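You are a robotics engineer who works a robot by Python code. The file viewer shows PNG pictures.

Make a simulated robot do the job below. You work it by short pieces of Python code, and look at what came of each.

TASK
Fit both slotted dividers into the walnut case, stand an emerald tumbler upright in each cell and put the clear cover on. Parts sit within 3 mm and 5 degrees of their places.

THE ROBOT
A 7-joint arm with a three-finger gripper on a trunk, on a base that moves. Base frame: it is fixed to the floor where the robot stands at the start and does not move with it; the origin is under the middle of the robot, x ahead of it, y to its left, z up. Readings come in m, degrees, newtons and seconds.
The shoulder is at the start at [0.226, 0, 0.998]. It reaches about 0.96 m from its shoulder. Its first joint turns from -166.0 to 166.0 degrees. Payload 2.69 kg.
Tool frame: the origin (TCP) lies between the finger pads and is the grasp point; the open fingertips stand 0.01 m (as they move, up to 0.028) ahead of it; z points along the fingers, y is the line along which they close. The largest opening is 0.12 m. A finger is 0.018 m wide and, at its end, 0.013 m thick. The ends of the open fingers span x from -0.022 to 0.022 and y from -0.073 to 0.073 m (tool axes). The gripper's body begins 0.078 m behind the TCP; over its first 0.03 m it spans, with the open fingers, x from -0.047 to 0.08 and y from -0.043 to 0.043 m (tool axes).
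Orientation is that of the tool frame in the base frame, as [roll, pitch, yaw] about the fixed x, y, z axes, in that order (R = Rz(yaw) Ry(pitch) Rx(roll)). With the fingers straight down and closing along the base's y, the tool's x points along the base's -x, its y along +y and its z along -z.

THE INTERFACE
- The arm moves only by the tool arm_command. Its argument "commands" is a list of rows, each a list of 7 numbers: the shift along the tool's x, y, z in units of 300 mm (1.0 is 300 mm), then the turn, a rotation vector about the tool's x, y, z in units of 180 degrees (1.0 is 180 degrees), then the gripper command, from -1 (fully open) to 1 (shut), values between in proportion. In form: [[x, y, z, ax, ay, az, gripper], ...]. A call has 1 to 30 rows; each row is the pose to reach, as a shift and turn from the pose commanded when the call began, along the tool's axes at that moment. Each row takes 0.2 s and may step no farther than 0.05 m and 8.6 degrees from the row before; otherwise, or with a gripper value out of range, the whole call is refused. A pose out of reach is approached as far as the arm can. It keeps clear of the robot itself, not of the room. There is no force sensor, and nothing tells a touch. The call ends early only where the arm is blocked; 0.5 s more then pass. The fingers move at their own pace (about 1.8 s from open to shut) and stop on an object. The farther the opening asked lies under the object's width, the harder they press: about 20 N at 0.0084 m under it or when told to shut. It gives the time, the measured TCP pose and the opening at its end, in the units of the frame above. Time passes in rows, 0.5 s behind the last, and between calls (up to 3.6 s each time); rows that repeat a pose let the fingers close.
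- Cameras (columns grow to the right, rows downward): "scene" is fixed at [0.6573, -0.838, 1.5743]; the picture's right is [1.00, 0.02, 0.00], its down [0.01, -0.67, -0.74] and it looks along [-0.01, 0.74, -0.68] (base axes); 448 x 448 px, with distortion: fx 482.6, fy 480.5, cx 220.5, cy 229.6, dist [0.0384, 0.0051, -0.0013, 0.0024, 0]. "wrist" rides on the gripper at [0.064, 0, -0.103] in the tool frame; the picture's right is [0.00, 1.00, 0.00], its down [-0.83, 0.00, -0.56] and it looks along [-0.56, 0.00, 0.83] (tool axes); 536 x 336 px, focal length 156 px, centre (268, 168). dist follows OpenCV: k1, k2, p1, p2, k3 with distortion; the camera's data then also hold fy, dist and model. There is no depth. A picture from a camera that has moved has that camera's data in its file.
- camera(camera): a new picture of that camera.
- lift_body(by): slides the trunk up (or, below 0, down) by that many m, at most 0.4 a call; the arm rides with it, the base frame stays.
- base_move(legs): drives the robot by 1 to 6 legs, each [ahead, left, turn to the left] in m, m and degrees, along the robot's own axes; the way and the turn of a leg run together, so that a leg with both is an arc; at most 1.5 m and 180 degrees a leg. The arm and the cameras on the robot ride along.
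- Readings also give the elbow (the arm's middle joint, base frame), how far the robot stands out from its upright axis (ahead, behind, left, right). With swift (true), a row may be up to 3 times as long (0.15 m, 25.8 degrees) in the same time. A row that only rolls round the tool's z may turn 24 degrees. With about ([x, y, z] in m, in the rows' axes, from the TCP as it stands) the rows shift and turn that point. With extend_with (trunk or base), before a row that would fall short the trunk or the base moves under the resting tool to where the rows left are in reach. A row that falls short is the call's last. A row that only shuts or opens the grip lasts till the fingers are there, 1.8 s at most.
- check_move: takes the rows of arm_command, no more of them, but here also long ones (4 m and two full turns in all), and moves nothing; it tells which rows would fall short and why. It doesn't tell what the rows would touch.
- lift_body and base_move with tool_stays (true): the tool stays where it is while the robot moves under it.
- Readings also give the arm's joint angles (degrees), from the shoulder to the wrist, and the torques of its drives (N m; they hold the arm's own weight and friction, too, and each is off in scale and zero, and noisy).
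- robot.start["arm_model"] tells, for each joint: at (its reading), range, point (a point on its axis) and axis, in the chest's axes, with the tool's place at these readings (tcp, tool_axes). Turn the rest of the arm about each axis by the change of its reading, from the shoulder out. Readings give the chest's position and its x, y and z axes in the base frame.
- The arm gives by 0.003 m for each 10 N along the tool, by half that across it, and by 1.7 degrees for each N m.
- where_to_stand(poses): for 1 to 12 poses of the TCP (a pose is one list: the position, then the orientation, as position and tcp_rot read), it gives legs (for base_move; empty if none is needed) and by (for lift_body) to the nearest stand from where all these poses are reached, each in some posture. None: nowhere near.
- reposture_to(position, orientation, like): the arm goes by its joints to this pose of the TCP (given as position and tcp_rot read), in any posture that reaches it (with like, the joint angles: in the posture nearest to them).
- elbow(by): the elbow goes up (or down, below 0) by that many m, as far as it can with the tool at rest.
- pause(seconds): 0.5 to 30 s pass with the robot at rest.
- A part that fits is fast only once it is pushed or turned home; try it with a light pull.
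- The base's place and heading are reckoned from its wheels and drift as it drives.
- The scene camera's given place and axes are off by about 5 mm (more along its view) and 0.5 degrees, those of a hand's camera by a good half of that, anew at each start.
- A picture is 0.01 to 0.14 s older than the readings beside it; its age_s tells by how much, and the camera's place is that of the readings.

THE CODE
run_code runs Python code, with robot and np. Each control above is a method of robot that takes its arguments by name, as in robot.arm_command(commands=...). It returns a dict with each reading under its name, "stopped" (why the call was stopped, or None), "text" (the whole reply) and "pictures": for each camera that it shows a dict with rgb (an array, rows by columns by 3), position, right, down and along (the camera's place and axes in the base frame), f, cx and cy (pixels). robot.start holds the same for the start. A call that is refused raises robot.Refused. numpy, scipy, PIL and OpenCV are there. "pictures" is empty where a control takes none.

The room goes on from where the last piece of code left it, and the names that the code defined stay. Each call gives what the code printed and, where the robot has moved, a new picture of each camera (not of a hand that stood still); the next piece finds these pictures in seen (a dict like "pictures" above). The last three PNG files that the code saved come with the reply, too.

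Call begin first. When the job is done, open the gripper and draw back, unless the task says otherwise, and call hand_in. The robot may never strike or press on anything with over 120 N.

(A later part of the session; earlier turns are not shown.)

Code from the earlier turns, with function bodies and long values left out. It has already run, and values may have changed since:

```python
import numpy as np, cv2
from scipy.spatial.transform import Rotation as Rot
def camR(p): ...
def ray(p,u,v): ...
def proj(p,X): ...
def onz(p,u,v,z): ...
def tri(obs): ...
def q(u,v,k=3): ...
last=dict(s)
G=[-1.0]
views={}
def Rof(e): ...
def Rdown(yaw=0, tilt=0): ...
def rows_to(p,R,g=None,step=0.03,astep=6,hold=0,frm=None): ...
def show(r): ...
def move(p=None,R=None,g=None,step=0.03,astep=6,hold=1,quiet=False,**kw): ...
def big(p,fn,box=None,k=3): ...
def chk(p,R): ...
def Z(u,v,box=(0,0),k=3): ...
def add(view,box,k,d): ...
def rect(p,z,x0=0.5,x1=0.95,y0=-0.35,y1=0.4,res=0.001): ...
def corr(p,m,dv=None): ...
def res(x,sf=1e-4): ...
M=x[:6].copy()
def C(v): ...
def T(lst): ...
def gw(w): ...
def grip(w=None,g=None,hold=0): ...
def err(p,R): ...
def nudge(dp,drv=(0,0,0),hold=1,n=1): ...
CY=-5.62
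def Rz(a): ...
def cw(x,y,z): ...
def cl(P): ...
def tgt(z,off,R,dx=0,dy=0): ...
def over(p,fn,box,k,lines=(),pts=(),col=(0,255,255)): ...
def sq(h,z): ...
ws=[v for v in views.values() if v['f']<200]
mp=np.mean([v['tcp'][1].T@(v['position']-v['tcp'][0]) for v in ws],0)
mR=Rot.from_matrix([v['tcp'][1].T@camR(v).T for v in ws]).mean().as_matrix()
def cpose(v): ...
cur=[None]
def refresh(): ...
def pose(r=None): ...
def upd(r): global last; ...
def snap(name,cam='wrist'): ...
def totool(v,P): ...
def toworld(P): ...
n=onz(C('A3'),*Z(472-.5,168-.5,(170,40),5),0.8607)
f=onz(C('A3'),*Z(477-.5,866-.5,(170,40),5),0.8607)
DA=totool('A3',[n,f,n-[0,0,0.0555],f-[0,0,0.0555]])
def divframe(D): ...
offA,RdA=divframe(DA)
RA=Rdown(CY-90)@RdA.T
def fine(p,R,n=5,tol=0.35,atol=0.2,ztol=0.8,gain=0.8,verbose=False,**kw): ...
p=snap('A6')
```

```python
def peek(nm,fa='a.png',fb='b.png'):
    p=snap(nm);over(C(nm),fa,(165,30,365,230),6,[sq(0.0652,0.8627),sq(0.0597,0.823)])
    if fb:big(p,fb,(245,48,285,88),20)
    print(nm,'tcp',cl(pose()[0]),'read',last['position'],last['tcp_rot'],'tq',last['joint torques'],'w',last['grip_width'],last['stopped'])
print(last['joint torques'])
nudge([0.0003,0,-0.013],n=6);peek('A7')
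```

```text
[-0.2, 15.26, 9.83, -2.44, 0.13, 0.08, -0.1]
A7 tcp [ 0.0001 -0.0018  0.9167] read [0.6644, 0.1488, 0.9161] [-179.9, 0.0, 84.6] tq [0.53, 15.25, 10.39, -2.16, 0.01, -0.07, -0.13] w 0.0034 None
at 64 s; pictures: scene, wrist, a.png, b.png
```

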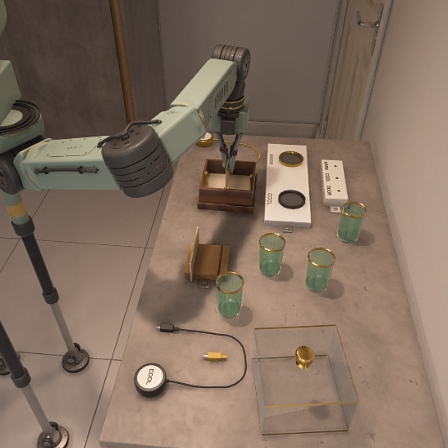

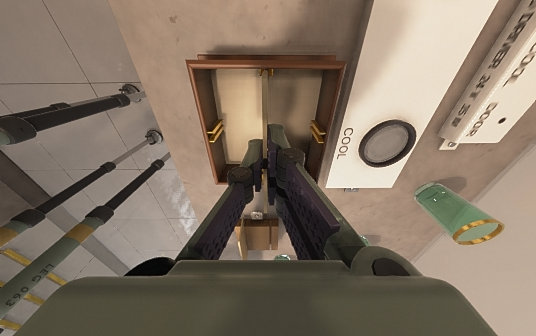

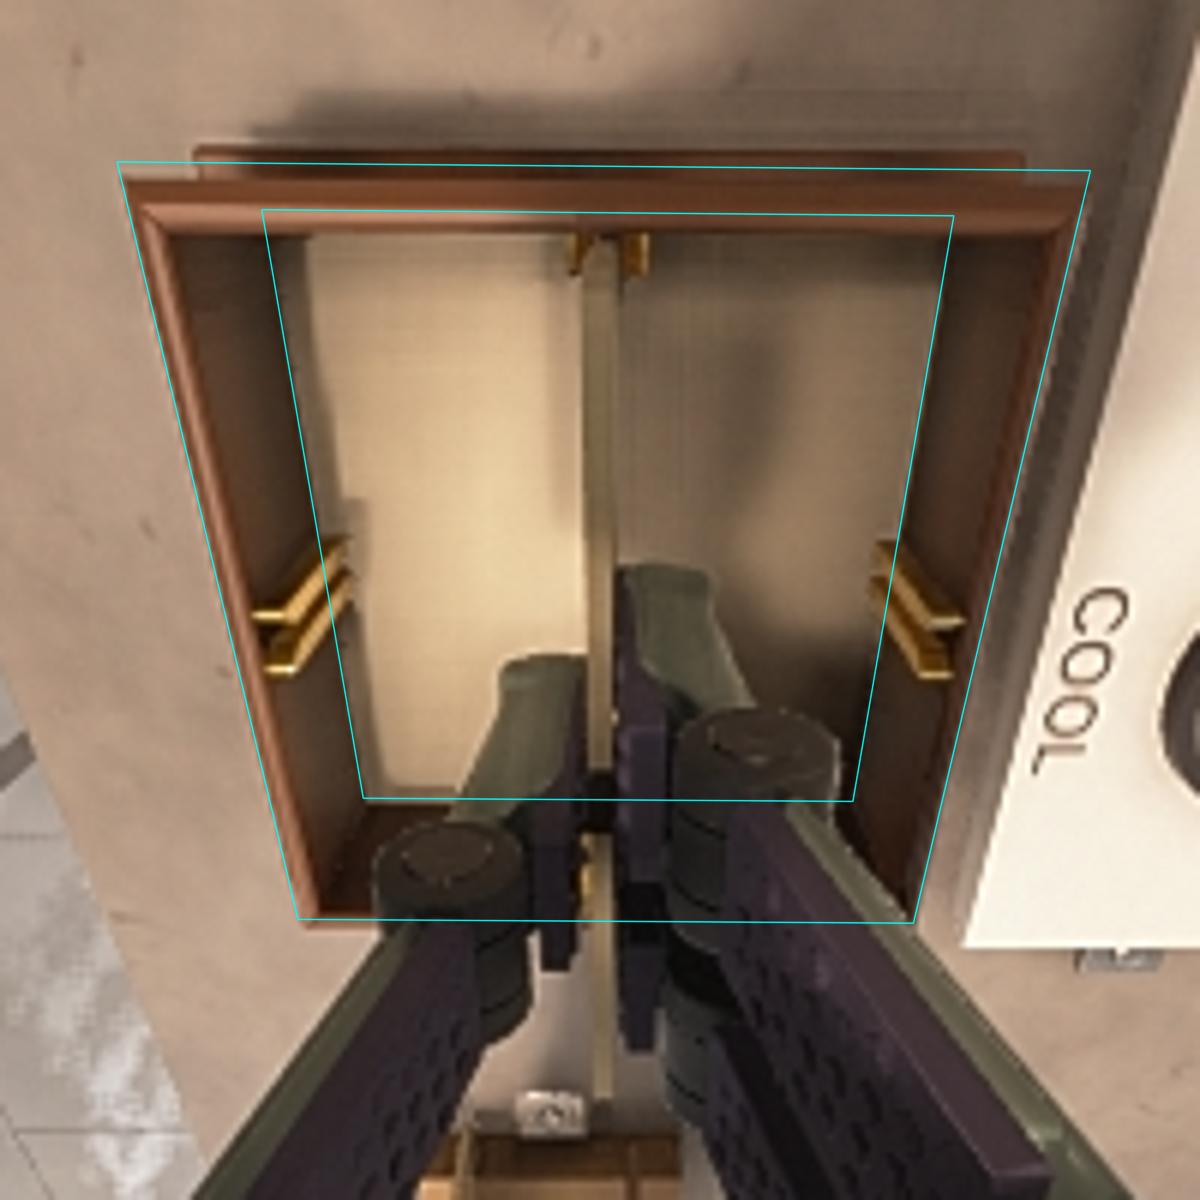

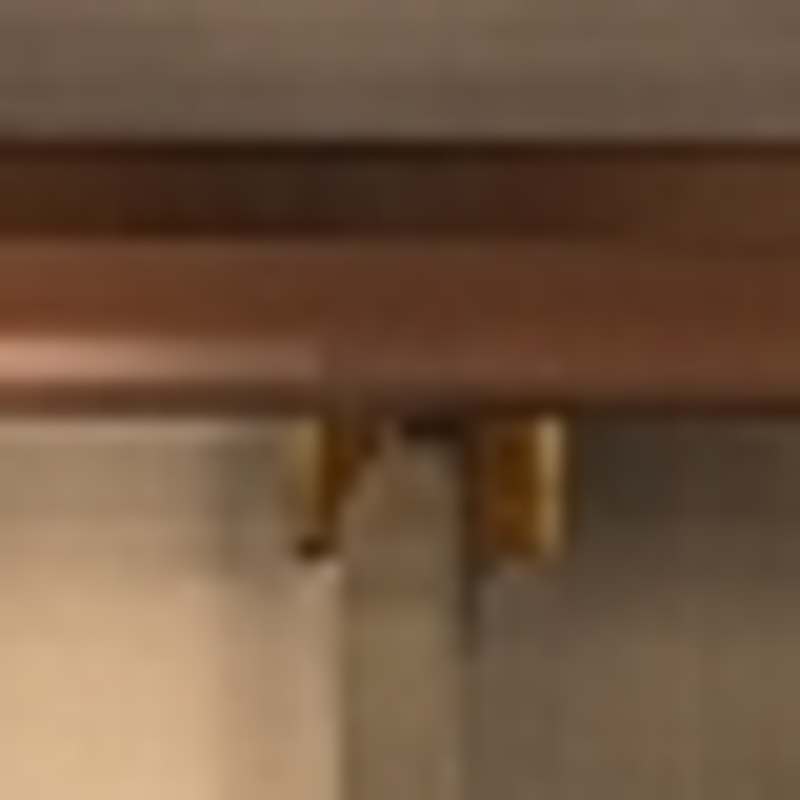

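```python
nudge([0,0,-0.024],n=8);peek('A8')
sc=snap('sA','scene');big(sc,'c.png',(180,120,280,220),10)
```

```text
A8 tcp [0.0001 0.0012 0.8918] read [0.6656, 0.1494, 0.893] [-179.9, 0.1, 84.7] tq [0.63, 15.24, 9.88, -1.74, 0.0, -0.04, -0.09] w 0.0034 None
at 66 s; pictures: scene, wrist, a.png, b.png, c.png
```

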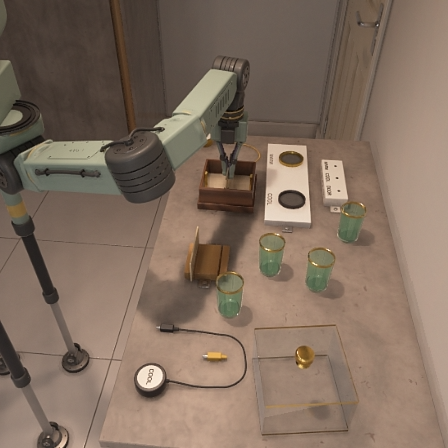

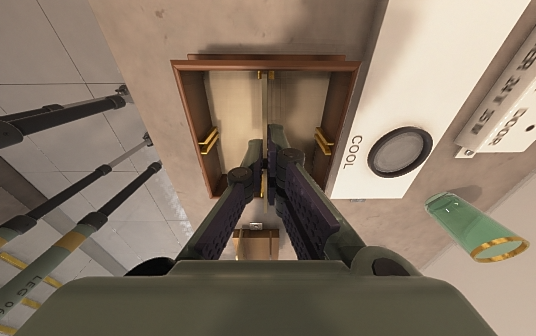

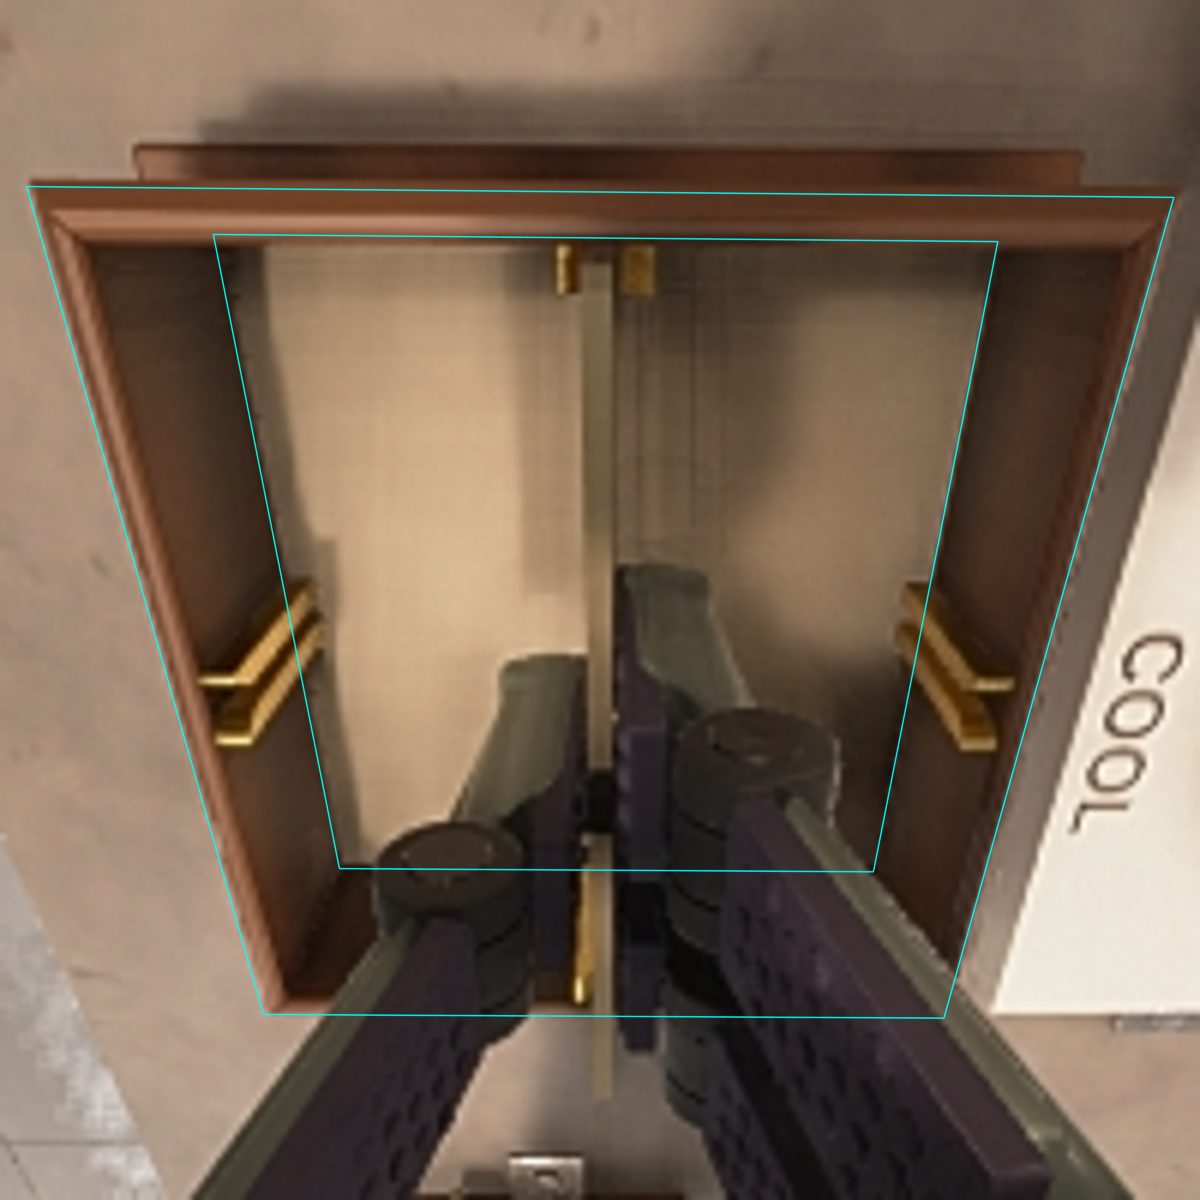

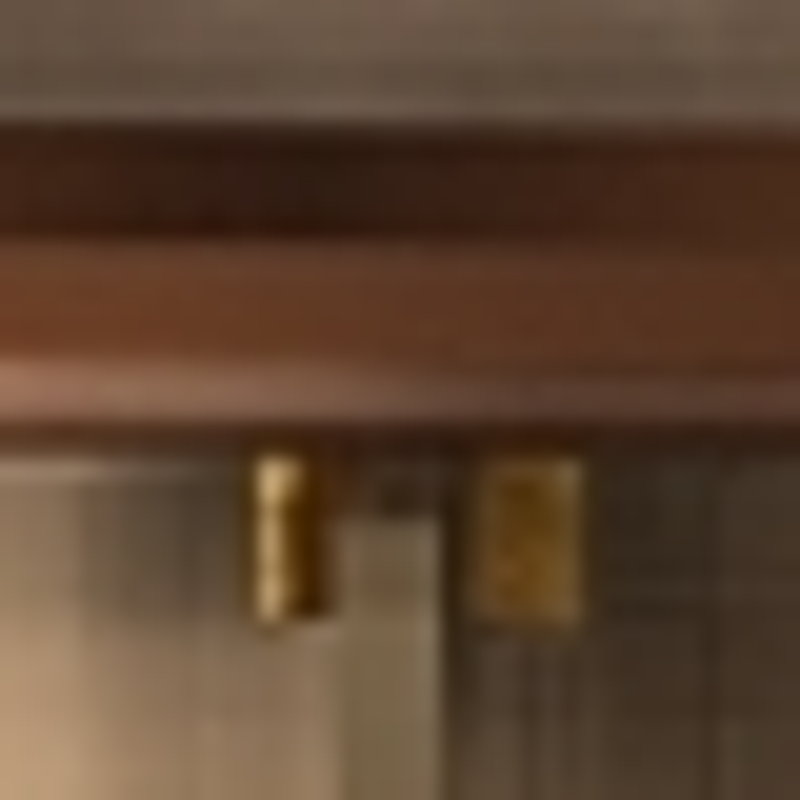

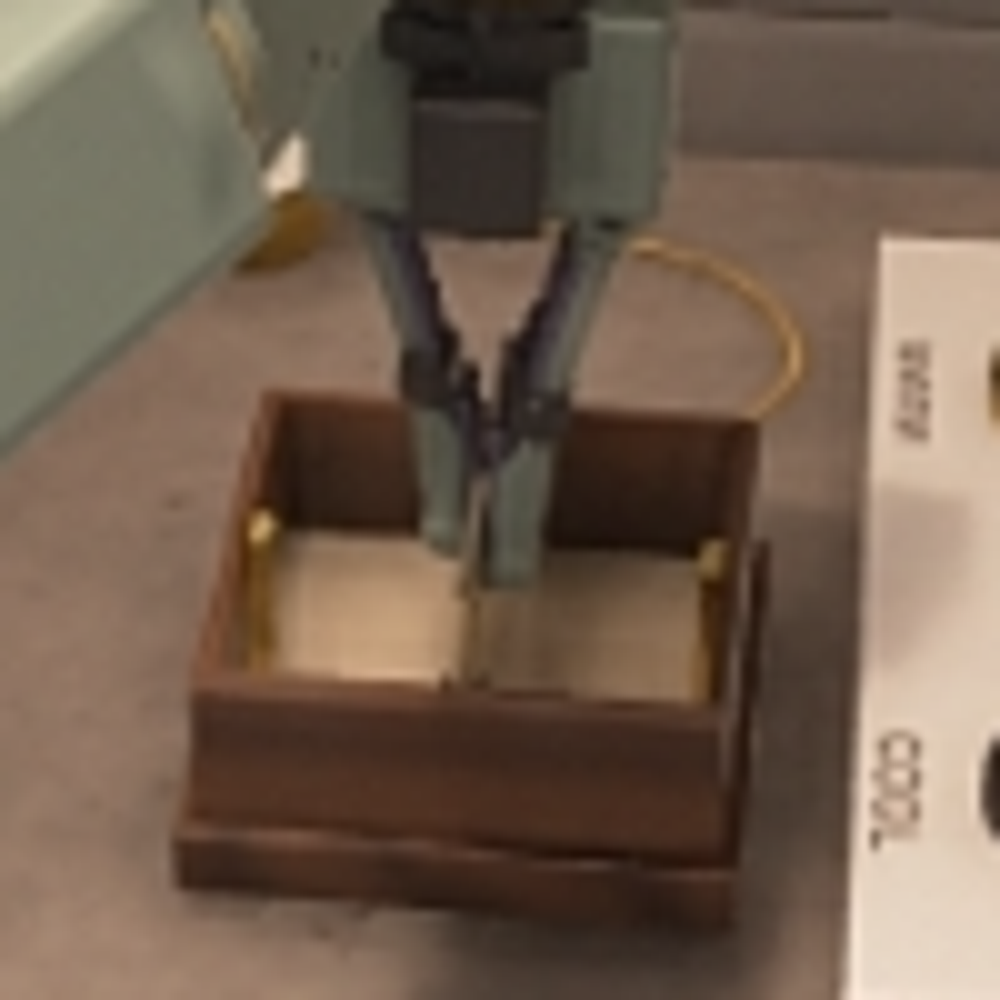

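```python
def press(steps,dz=0.002,thr=2.0,dxy=(0,0)):
    t0=np.array(last['joint torques']);print('start',t0,last['position'][2])
    for i in range(steps):
        nudge([dxy[0],dxy[1],-dz],hold=0);t=np.array(last['joint torques'])
        print(i,'z',last['position'][2],round(pose()[0][2],4),'dtq',(t-t0).round(2),last['stopped'])
        if last['stopped'] or (t0[1]-t[1])+(t0[2]-t[2])>thr*1.6: print('contact');break
nudge([0,0,-0.006],n=3)
press(6,0.002)
peek('A9')
```

```text
start [ 1.1  15.35  9.62 -1.29 -0.05  0.35 -0.15] 0.8856
0 z 0.8839 0.8833 dtq [-0.5  -0.14 -0.03 -0.23 -0.04 -0.25  0.03] None
1 z 0.8812 0.8821 dtq [-0.53 -0.22  0.31  0.02  0.04 -0.34  0.05] None
2 z 0.8803 0.8799 dtq [-0.69  0.25  0.08 -0.55  0.09 -0.23  0.1 ] None
3 z 0.8801 0.8788 dtq [-0.8  -1.07 -1.82  0.19 -0.03 -0.51  0.05] None
4 z 0.88 0.8788 dtq [-1.09 -2.09 -3.1   0.52  0.   -0.78  0.04] None
contact
A9 tcp [0.0008 0.0006 0.8788] read [0.666, 0.1496, 0.88] [180.0, 0.3, 84.7] tq [0.01, 13.26, 6.52, -0.77, -0.05, -0.43, -0.11] w 0.0034 None
at 69 s; pictures: scene, wrist, a.png, b.png
```

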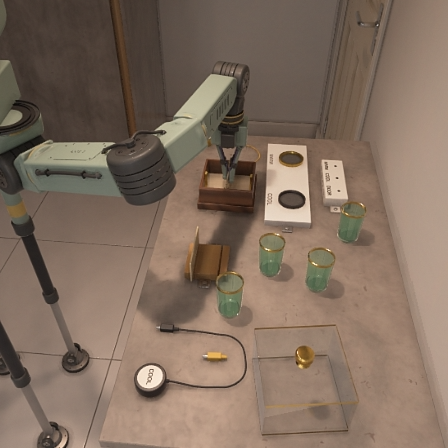

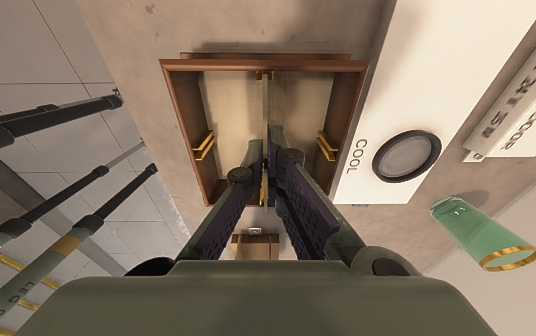

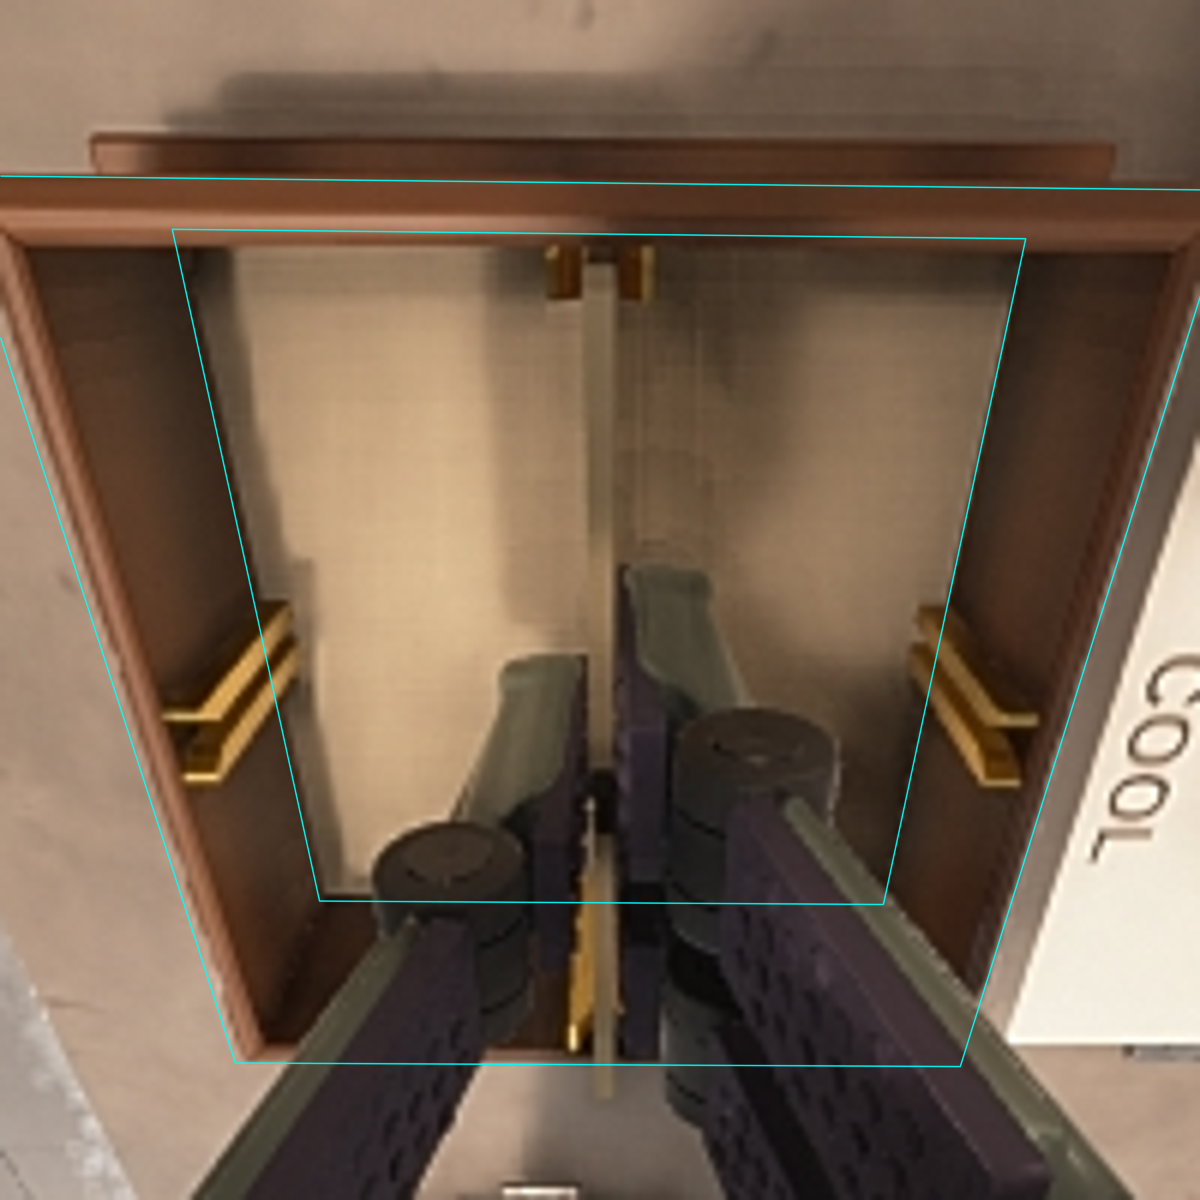

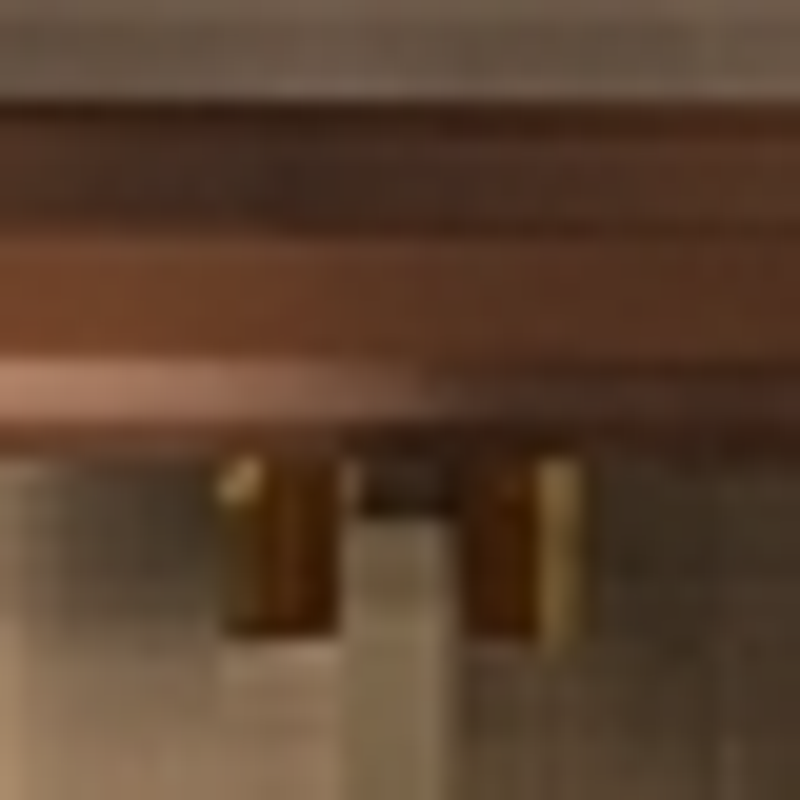

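```python
nudge([0,0,0.0025]);grip(0.03,hold=1)
nudge([0,0,0.06],n=5);peek('A10',fb=None)
move([0.5936,-0.1016,0.94],Rdown(-94.8),step=0.025)
p=snap('B0');big(p,'b.png',(170,40,370,270),5)
sc=snap('sA','scene');big(sc,'c.png',(180,120,280,220),10)
```

```text
grip 0.0299 [0.6659, 0.1491, 0.8786] None
A10 tcp [-0.0011  0.0013  0.938 ] read [0.6647, 0.1496, 0.9391] [180.0, 0.3, 84.7] tq [0.17, 15.97, 10.06, -2.81, 0.1, 0.13, -0.12] w 0.0299 None
t 74.6 pos [0.5939, -0.1026, 0.9359] rot [179.8, -0.1, 85.3] w 0.0299 stop None 
   q [79.4, 104.9, -69.9, 120.5, -66.8, 98.7, -39.6] tq [0.06, 13.54, 9.27, -2.41, 0.11, 0.01, -0.05] elb [0.3227, -0.3309, 1.1052]
at 75 s; pictures: scene, wrist, a.png, b.png, c.png
```

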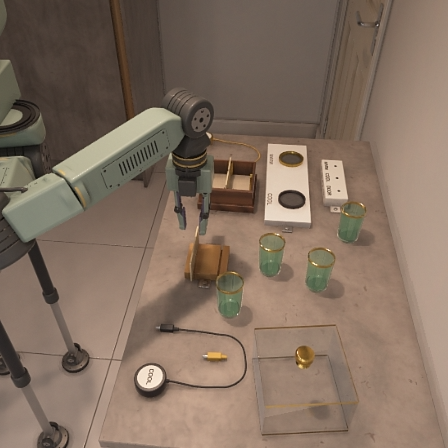

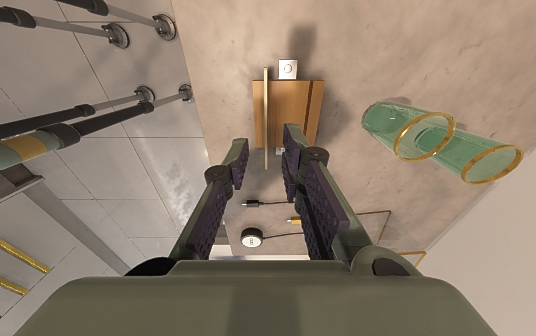

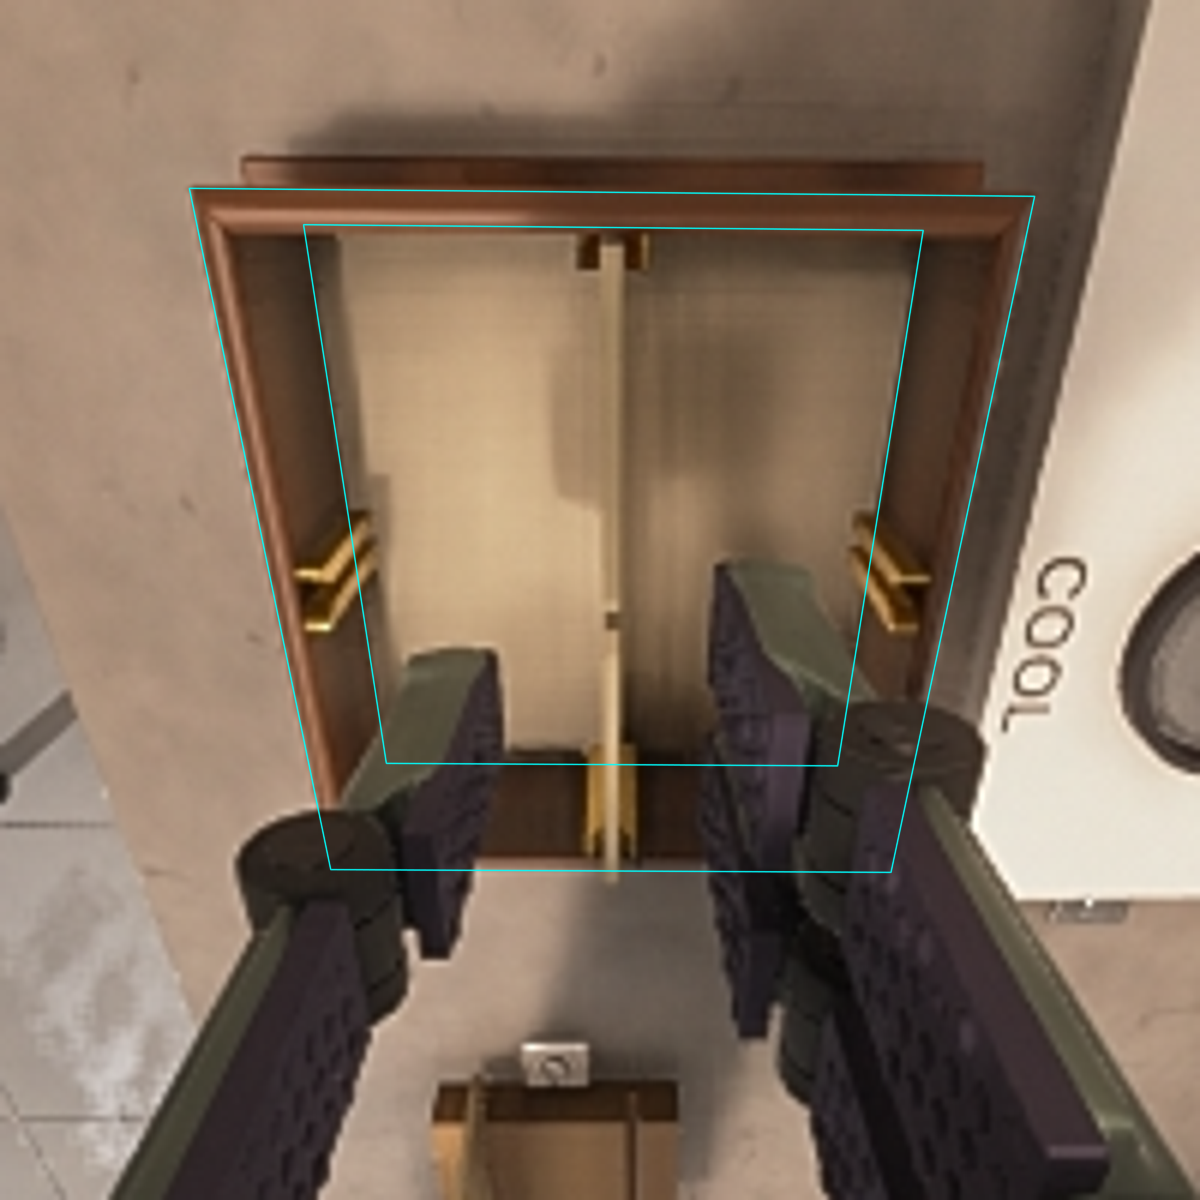

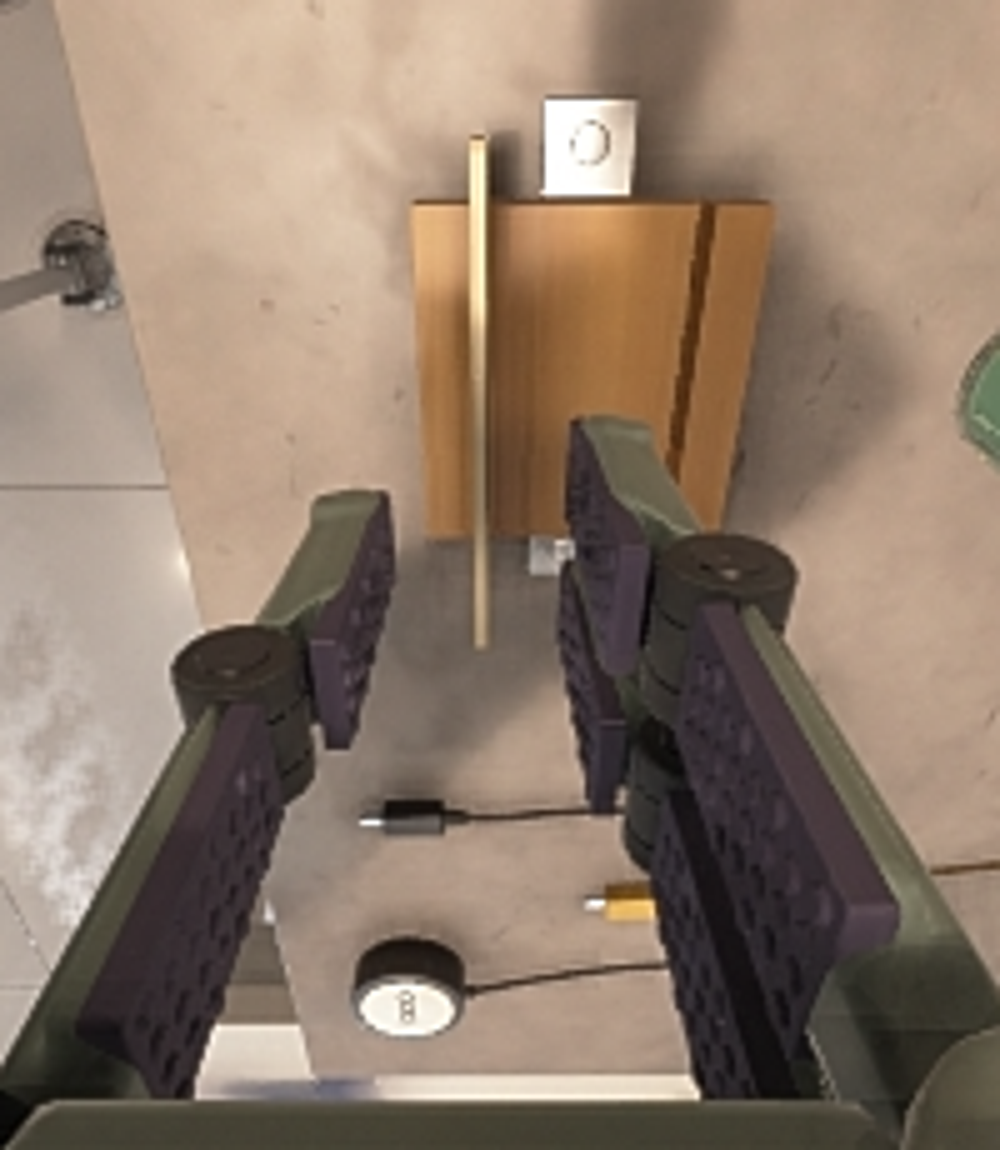

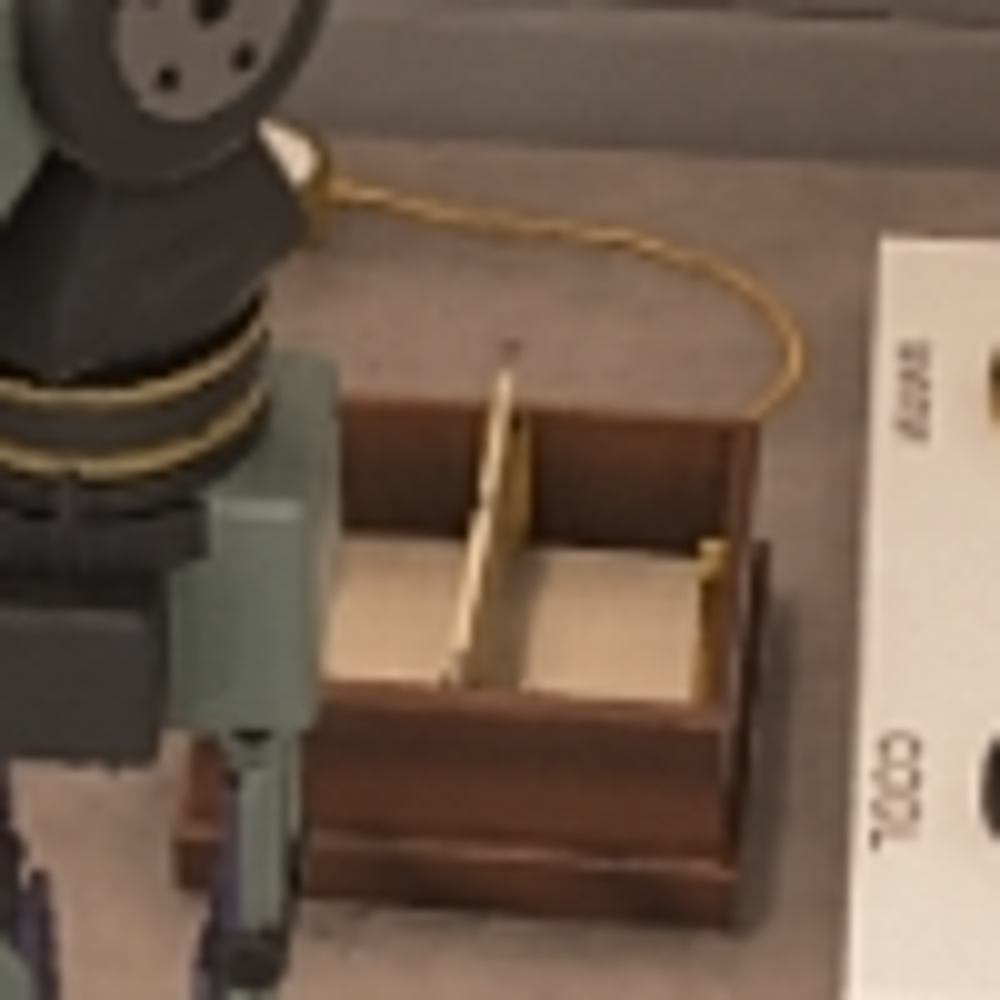

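```python
# filtered pose: commanded increments blended with both noisy readings
class F: p=None;R=None;P=1.0;Pa=0.02
def meas():
    v=robot.camera(camera='wrist')['pictures']['wrist'];pc,Rc=cpose(v)
    return (pc+np.array(last['position']))/2,Rot.from_matrix([Rc,Rof(last['tcp_rot'])]).mean().as_matrix()
def freset():
    F.p,F.R=meas();F.P=0.4;F.Pa=0.01
def pose(r=None): return F.p.copy(),F.R.copy()
def send(rows,**kw):
    global last
    rows=[[float(x) for x in a] for a in rows]
    r=robot.arm_command(commands=rows,**kw);last=dict(last);last.update(r)
    d=np.array(rows[-1][:3])*0.3;rv=np.array(rows[-1][3:6])*180
    if r['stopped']: print('STOPPED',r['stopped']);freset();return r
    if np.linalg.norm(d)+np.linalg.norm(rv)==0:return r
    F.p=F.p+F.R@d;F.R=F.R@Rot.from_rotvec(rv,degrees=True).as_matrix()
    L=np.linalg.norm(d)*1000;A=np.linalg.norm(rv)
    F.P+=0.02+(0.006*L)**2+(0.008*A)**2;F.Pa+=0.001+(0.001*L)**2+(0.003*A)**2
    pm,Rm=meas();k=F.P/(F.P+0.4);ka=F.Pa/(F.Pa+0.01);F.inn=(pm-F.p)*1000
    F.p=F.p+k*(pm-F.p);F.P*=1-k
    F.R=Rot.from_rotvec(ka*Rot.from_matrix(Rm@F.R.T).as_rotvec()).as_matrix()@F.R;F.Pa*=1-ka
    return r
def upd(r):
    global last
    last=dict(last);last.update(r);freset();return r
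def nudge(dp,drv=(0,0,0),hold=1,n=1):
    p0,R0=pose();d=R0.T@np.array(dp,float);rv=R0.T@np.array(drv,float)
    rows=[list(d*i/n/0.3)+list(rv*i/n/180)+[G[0]] for i in range(1,n+1)]
    return send(rows+[rows[-1]]*hold)
def move(p=None,R=None,g=None,step=0.03,astep=6,hold=1,quiet=False,**kw):
    p0,R0=pose()
    p=p0 if p is None else np.array(p,float);R=R0 if R is None else R
    if g is not None:G[0]=g
    while True:
        rows=rows_to(p,R,None,step,astep,0)
        more=len(rows)+hold>30
        rows=rows[:min(28,len(rows)-1)] if more else rows+[rows[-1]]*hold
        r=send(rows,**kw)
        if r['stopped'] or not more:break
    if not quiet or r['stopped']:show(r)
    return r
def grip(w=None,g=None,hold=0):
    G[0]=gw(w) if g is None else g
    r=send([[0,0,0,0,0,0,G[0]]]*(1+hold));print('grip',r['grip_width'],r['position'],r['stopped']);return r
def snap(name,cam='wrist'):
    p=dict(robot.camera(camera=cam)['pictures'][cam]);p['tcp']=pose();views[name]=p;return p
def CF(v):
    # camera from the filtered tool pose
    p=dict(views[v]);p0,R0=p['tcp'];Rc=R0@mR;p.update(position=p0+R0@mp,right=Rc[:,0],down=Rc[:,1],along=Rc[:,2]);return corr(p,M)
def fine(p,R,n=3,tol=0.35,atol=0.15,ztol=0.6,**kw):
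    move(p,R,quiet=True,**kw)
    for i in range(n):
        e,a=err(p,R)
        if last['stopped'] or (np.abs(e[:2]).max()<=tol and abs(e[2])<=ztol and np.abs(a).max()<=atol): break
        nudge(e/1000,a)
    e,a=err(p,R)
    print('at',pose()[0],'err',e,a,'it',i,'w',last['grip_width'],last['stopped'])
freset()
RB=Rdown(-94.8)
pB=np.array([0.5936,-0.1016,0])-0.028*RB[:,0]
fine(pB+[0,0,0.90],RB,step=0.012)
fine(pB+[0,0,0.865],RB,step=0.008)
p=snap('B1');big(p,'a.png',(170,0,370,230),5)
```

```text
at [ 0.5916 -0.1297  0.9001] err [-0.3  0.2 -0.1] [-0.04 -0.09  0.02] it 2 w 0.0299 None
at [ 0.5912 -0.1297  0.8652] err [ 0.1  0.2 -0.2] [-0.02 -0.12  0.04] it 0 w 0.0299 None
at 78 s; pictures: scene, wrist, a.png
```

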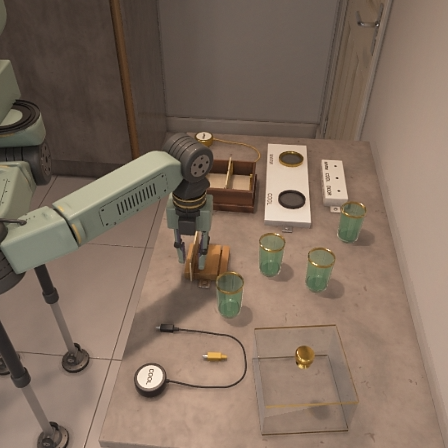

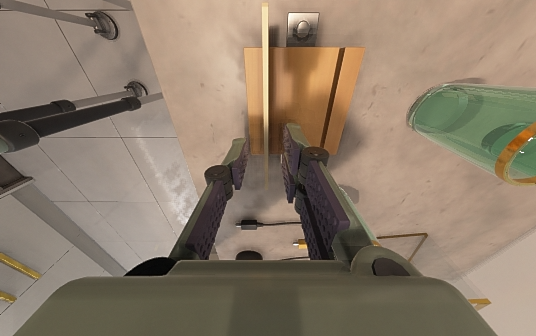

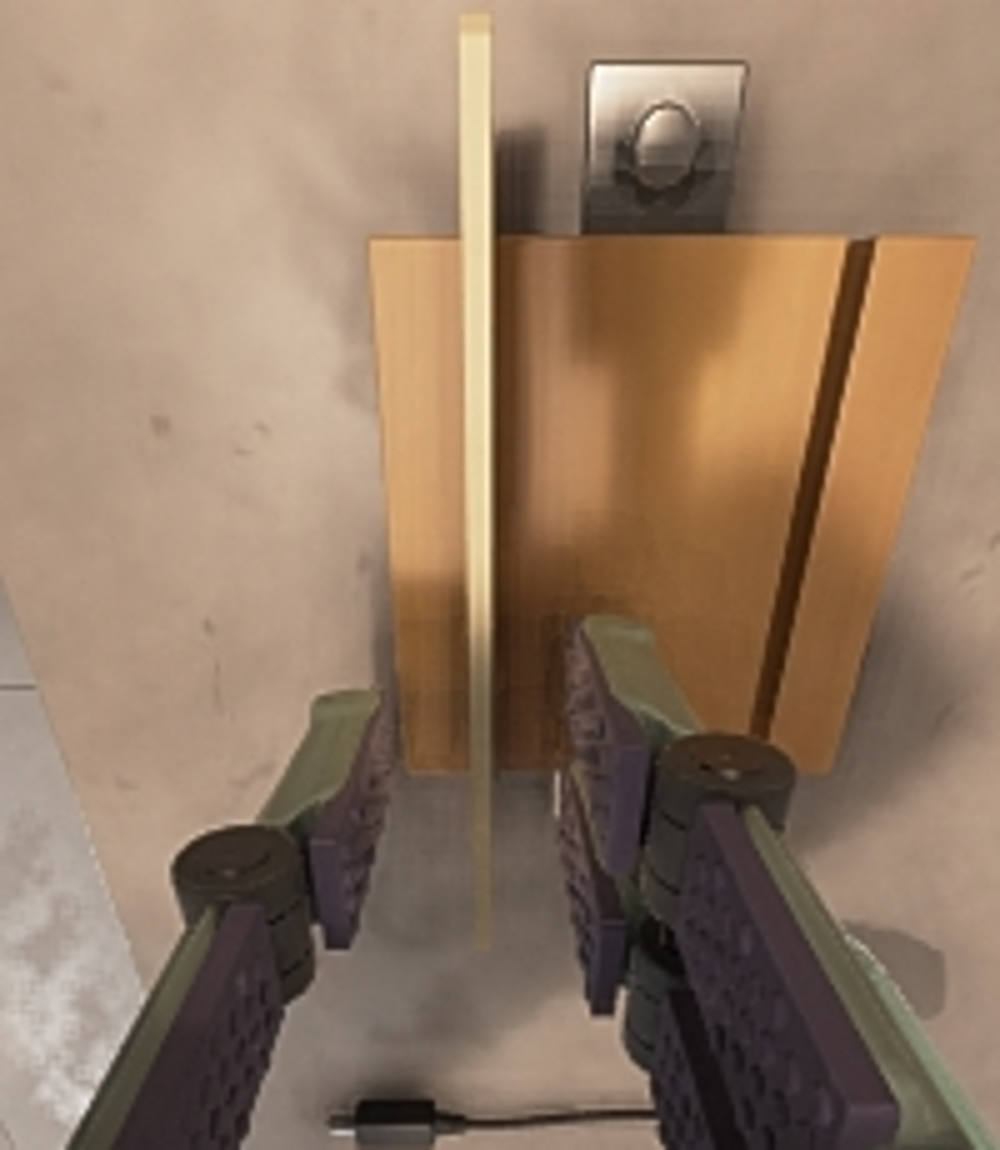

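```python
nudge([0.0006,0,0])
grip(0.012);grip(g=1,hold=2)
p=snap('B2');pg,Rg=pose()
nudge([0,0,0.03],n=5);nudge([0,0,0.07],n=5)
p=snap('B3');big(views['B2'],'a.png',(170,0,370,230),5);big(p,'b.png',(170,0,370,230),5);show(last)
```

```text
grip 0.0119 [0.5911, -0.1292, 0.8659] None
grip 0.0034 [0.5911, -0.1291, 0.8658] None
t 83.7 pos [0.5906, -0.1297, 0.9666] rot [179.8, -0.1, 85.2] w 0.0034 stop None 
   q [82.0, 106.0, -66.8, 117.0, -64.9, 102.0, -44.1] tq [-0.58, 14.7, 9.01, -2.39, 0.15, 0.1, -0.15] elb [0.305, -0.3342, 1.1106]
at 84 s; pictures: scene, wrist, a.png, b.png
```

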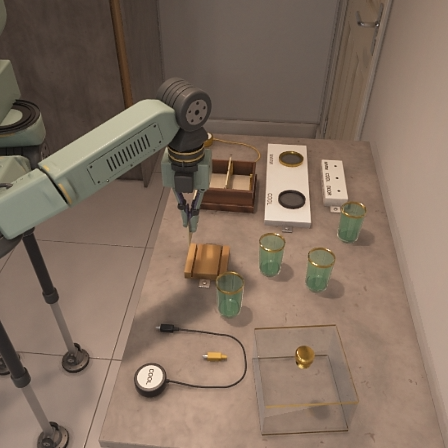

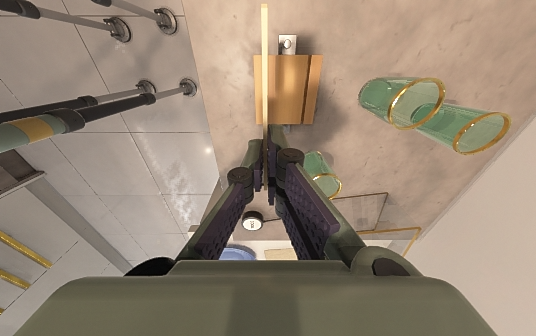

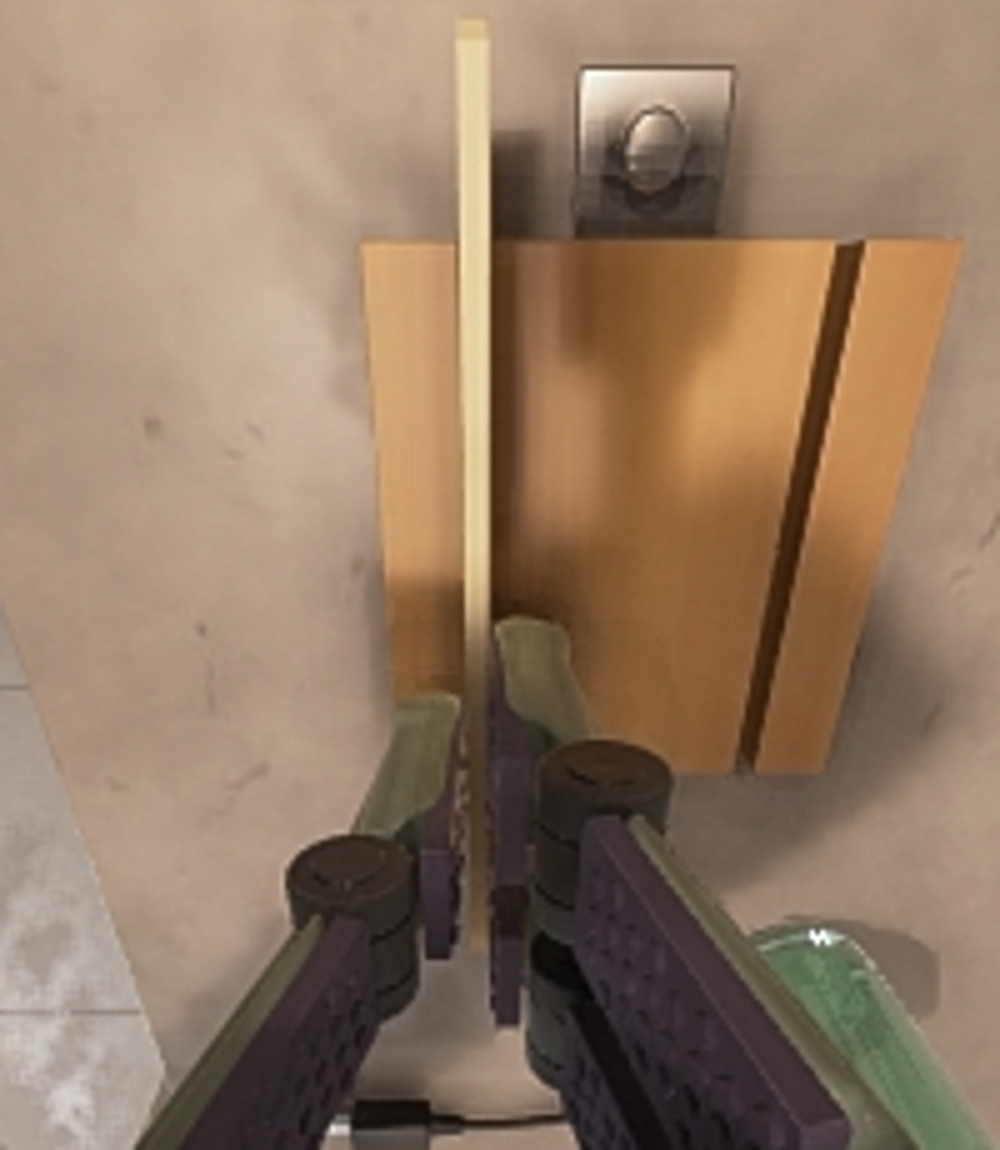

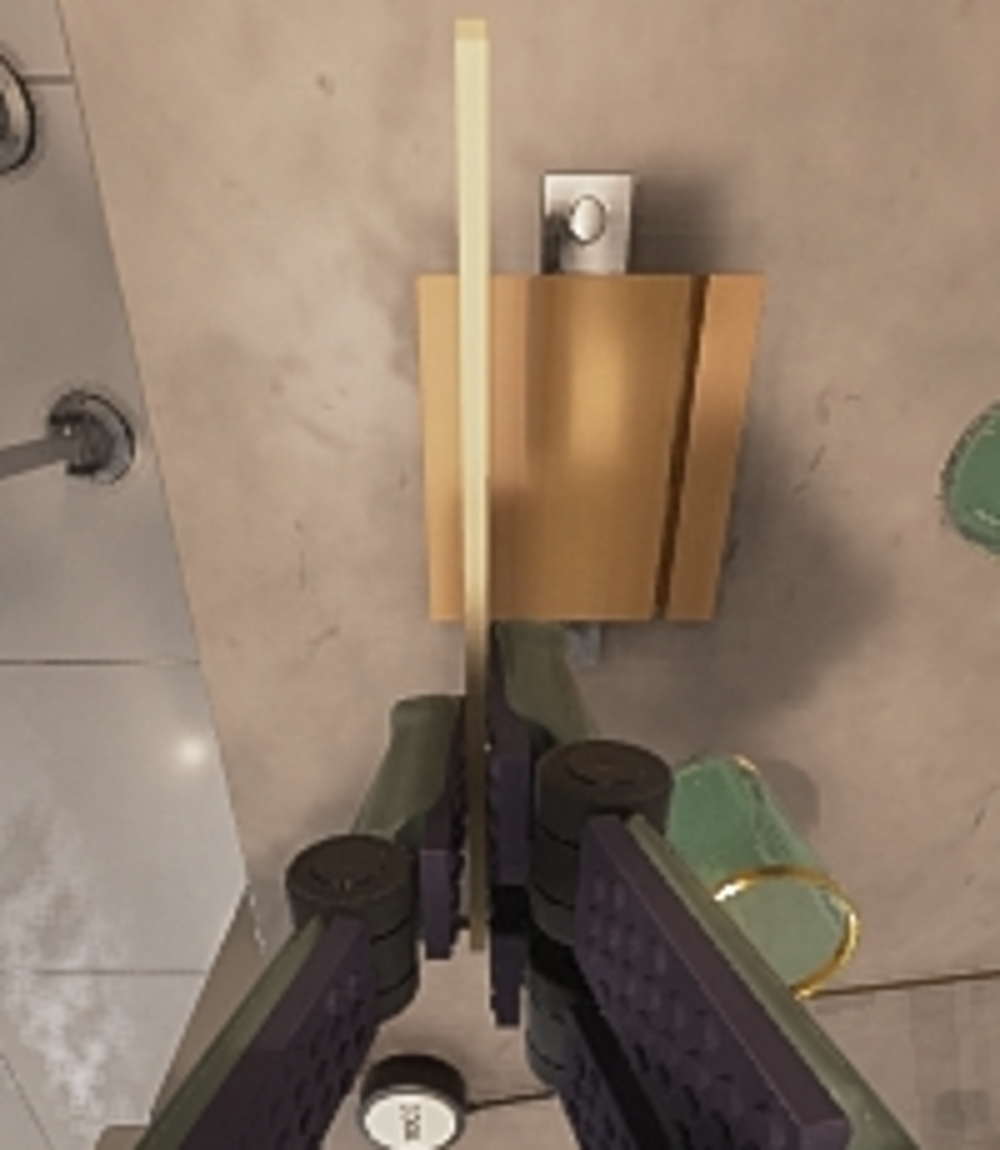

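```python
c=CF('B2')
for z in (0.8597,0.8607,0.8617):
    n=onz(c,*Z(471.5-.5,18-.5,(170,0),5),z);f=onz(c,*Z(477-.5,950-.5,(170,0),5),z);print(z,n,f,np.linalg.norm(n-f))
z=0.8607;n=onz(c,*Z(471.5-.5,18-.5,(170,0),5),z);f=onz(c,*Z(477-.5,950-.5,(170,0),5),z)
DB=(np.array([n,f,n-[0,0,0.0555],f-[0,0,0.0555]])-pg)@Rg;print(DB)
offB,RdB=divframe(DB);print(offB)
RB2=Rdown(CY)@RdB.T;print(Rot.from_matrix(RB2).as_euler('xyz',degrees=True))
move(tgt(0.91,offB,RB2),RB2,step=0.02,astep=6)
fine(tgt(0.885,offB,RB2),RB2,step=0.008)
p=snap('B4');over(CF('B4'),'a.png',(165,0,365,200),6,[sq(0.0652,0.8627),sq(0.0597,0.823)]);print([cl(P) for P in toworld(DB)])
sc=snap('sA','scene');big(sc,'c.png',(180,120,280,220),10)
```

```text
0.8597 [ 0.5992 -0.0431  0.8597] [ 0.5889 -0.1606  0.8597] 0.11787072945441406
0.8607 [ 0.5992 -0.0434  0.8607] [ 0.589  -0.1597  0.8607] 0.11675210334751181
0.8617 [ 0.5992 -0.0436  0.8617] [ 0.5891 -0.1588  0.8617] 0.11563347724060959
[[ 0.0866  0.0004  0.0048]
 [-0.0302 -0.0001  0.0047]
 [ 0.0865  0.0005  0.0603]
 [-0.0302  0.0001  0.0602]]
[0.0281 0.0003 0.0602]
[180.      -0.0444 174.5923]
t 87.1 pos [0.6971, 0.1462, 0.9685] rot [-179.9, 0.1, 174.6] w 0.0034 stop None 
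   q [33.9, 107.4, -74.7, 96.3, -70.7, 102.6, -107.7] tq [0.69, 17.16, 10.47, -1.32, 0.02, -0.04, -0.08] elb [0.5268, -0.1599, 1.1168]
at [0.6941 0.1458 0.9453] err [-0.1  0.2 -0.1] [-0.01 -0.09  0.02] it 2 w 0.0034 None
[array([-0.0583, -0.0004,  0.9407]), array([ 0.0585, -0.0004,  0.9405]), array([-0.0584, -0.0002,  0.8852]), array([ 0.0584, -0.0002,  0.885 ])]
at 89 s; pictures: scene, wrist, a.png, c.png
```

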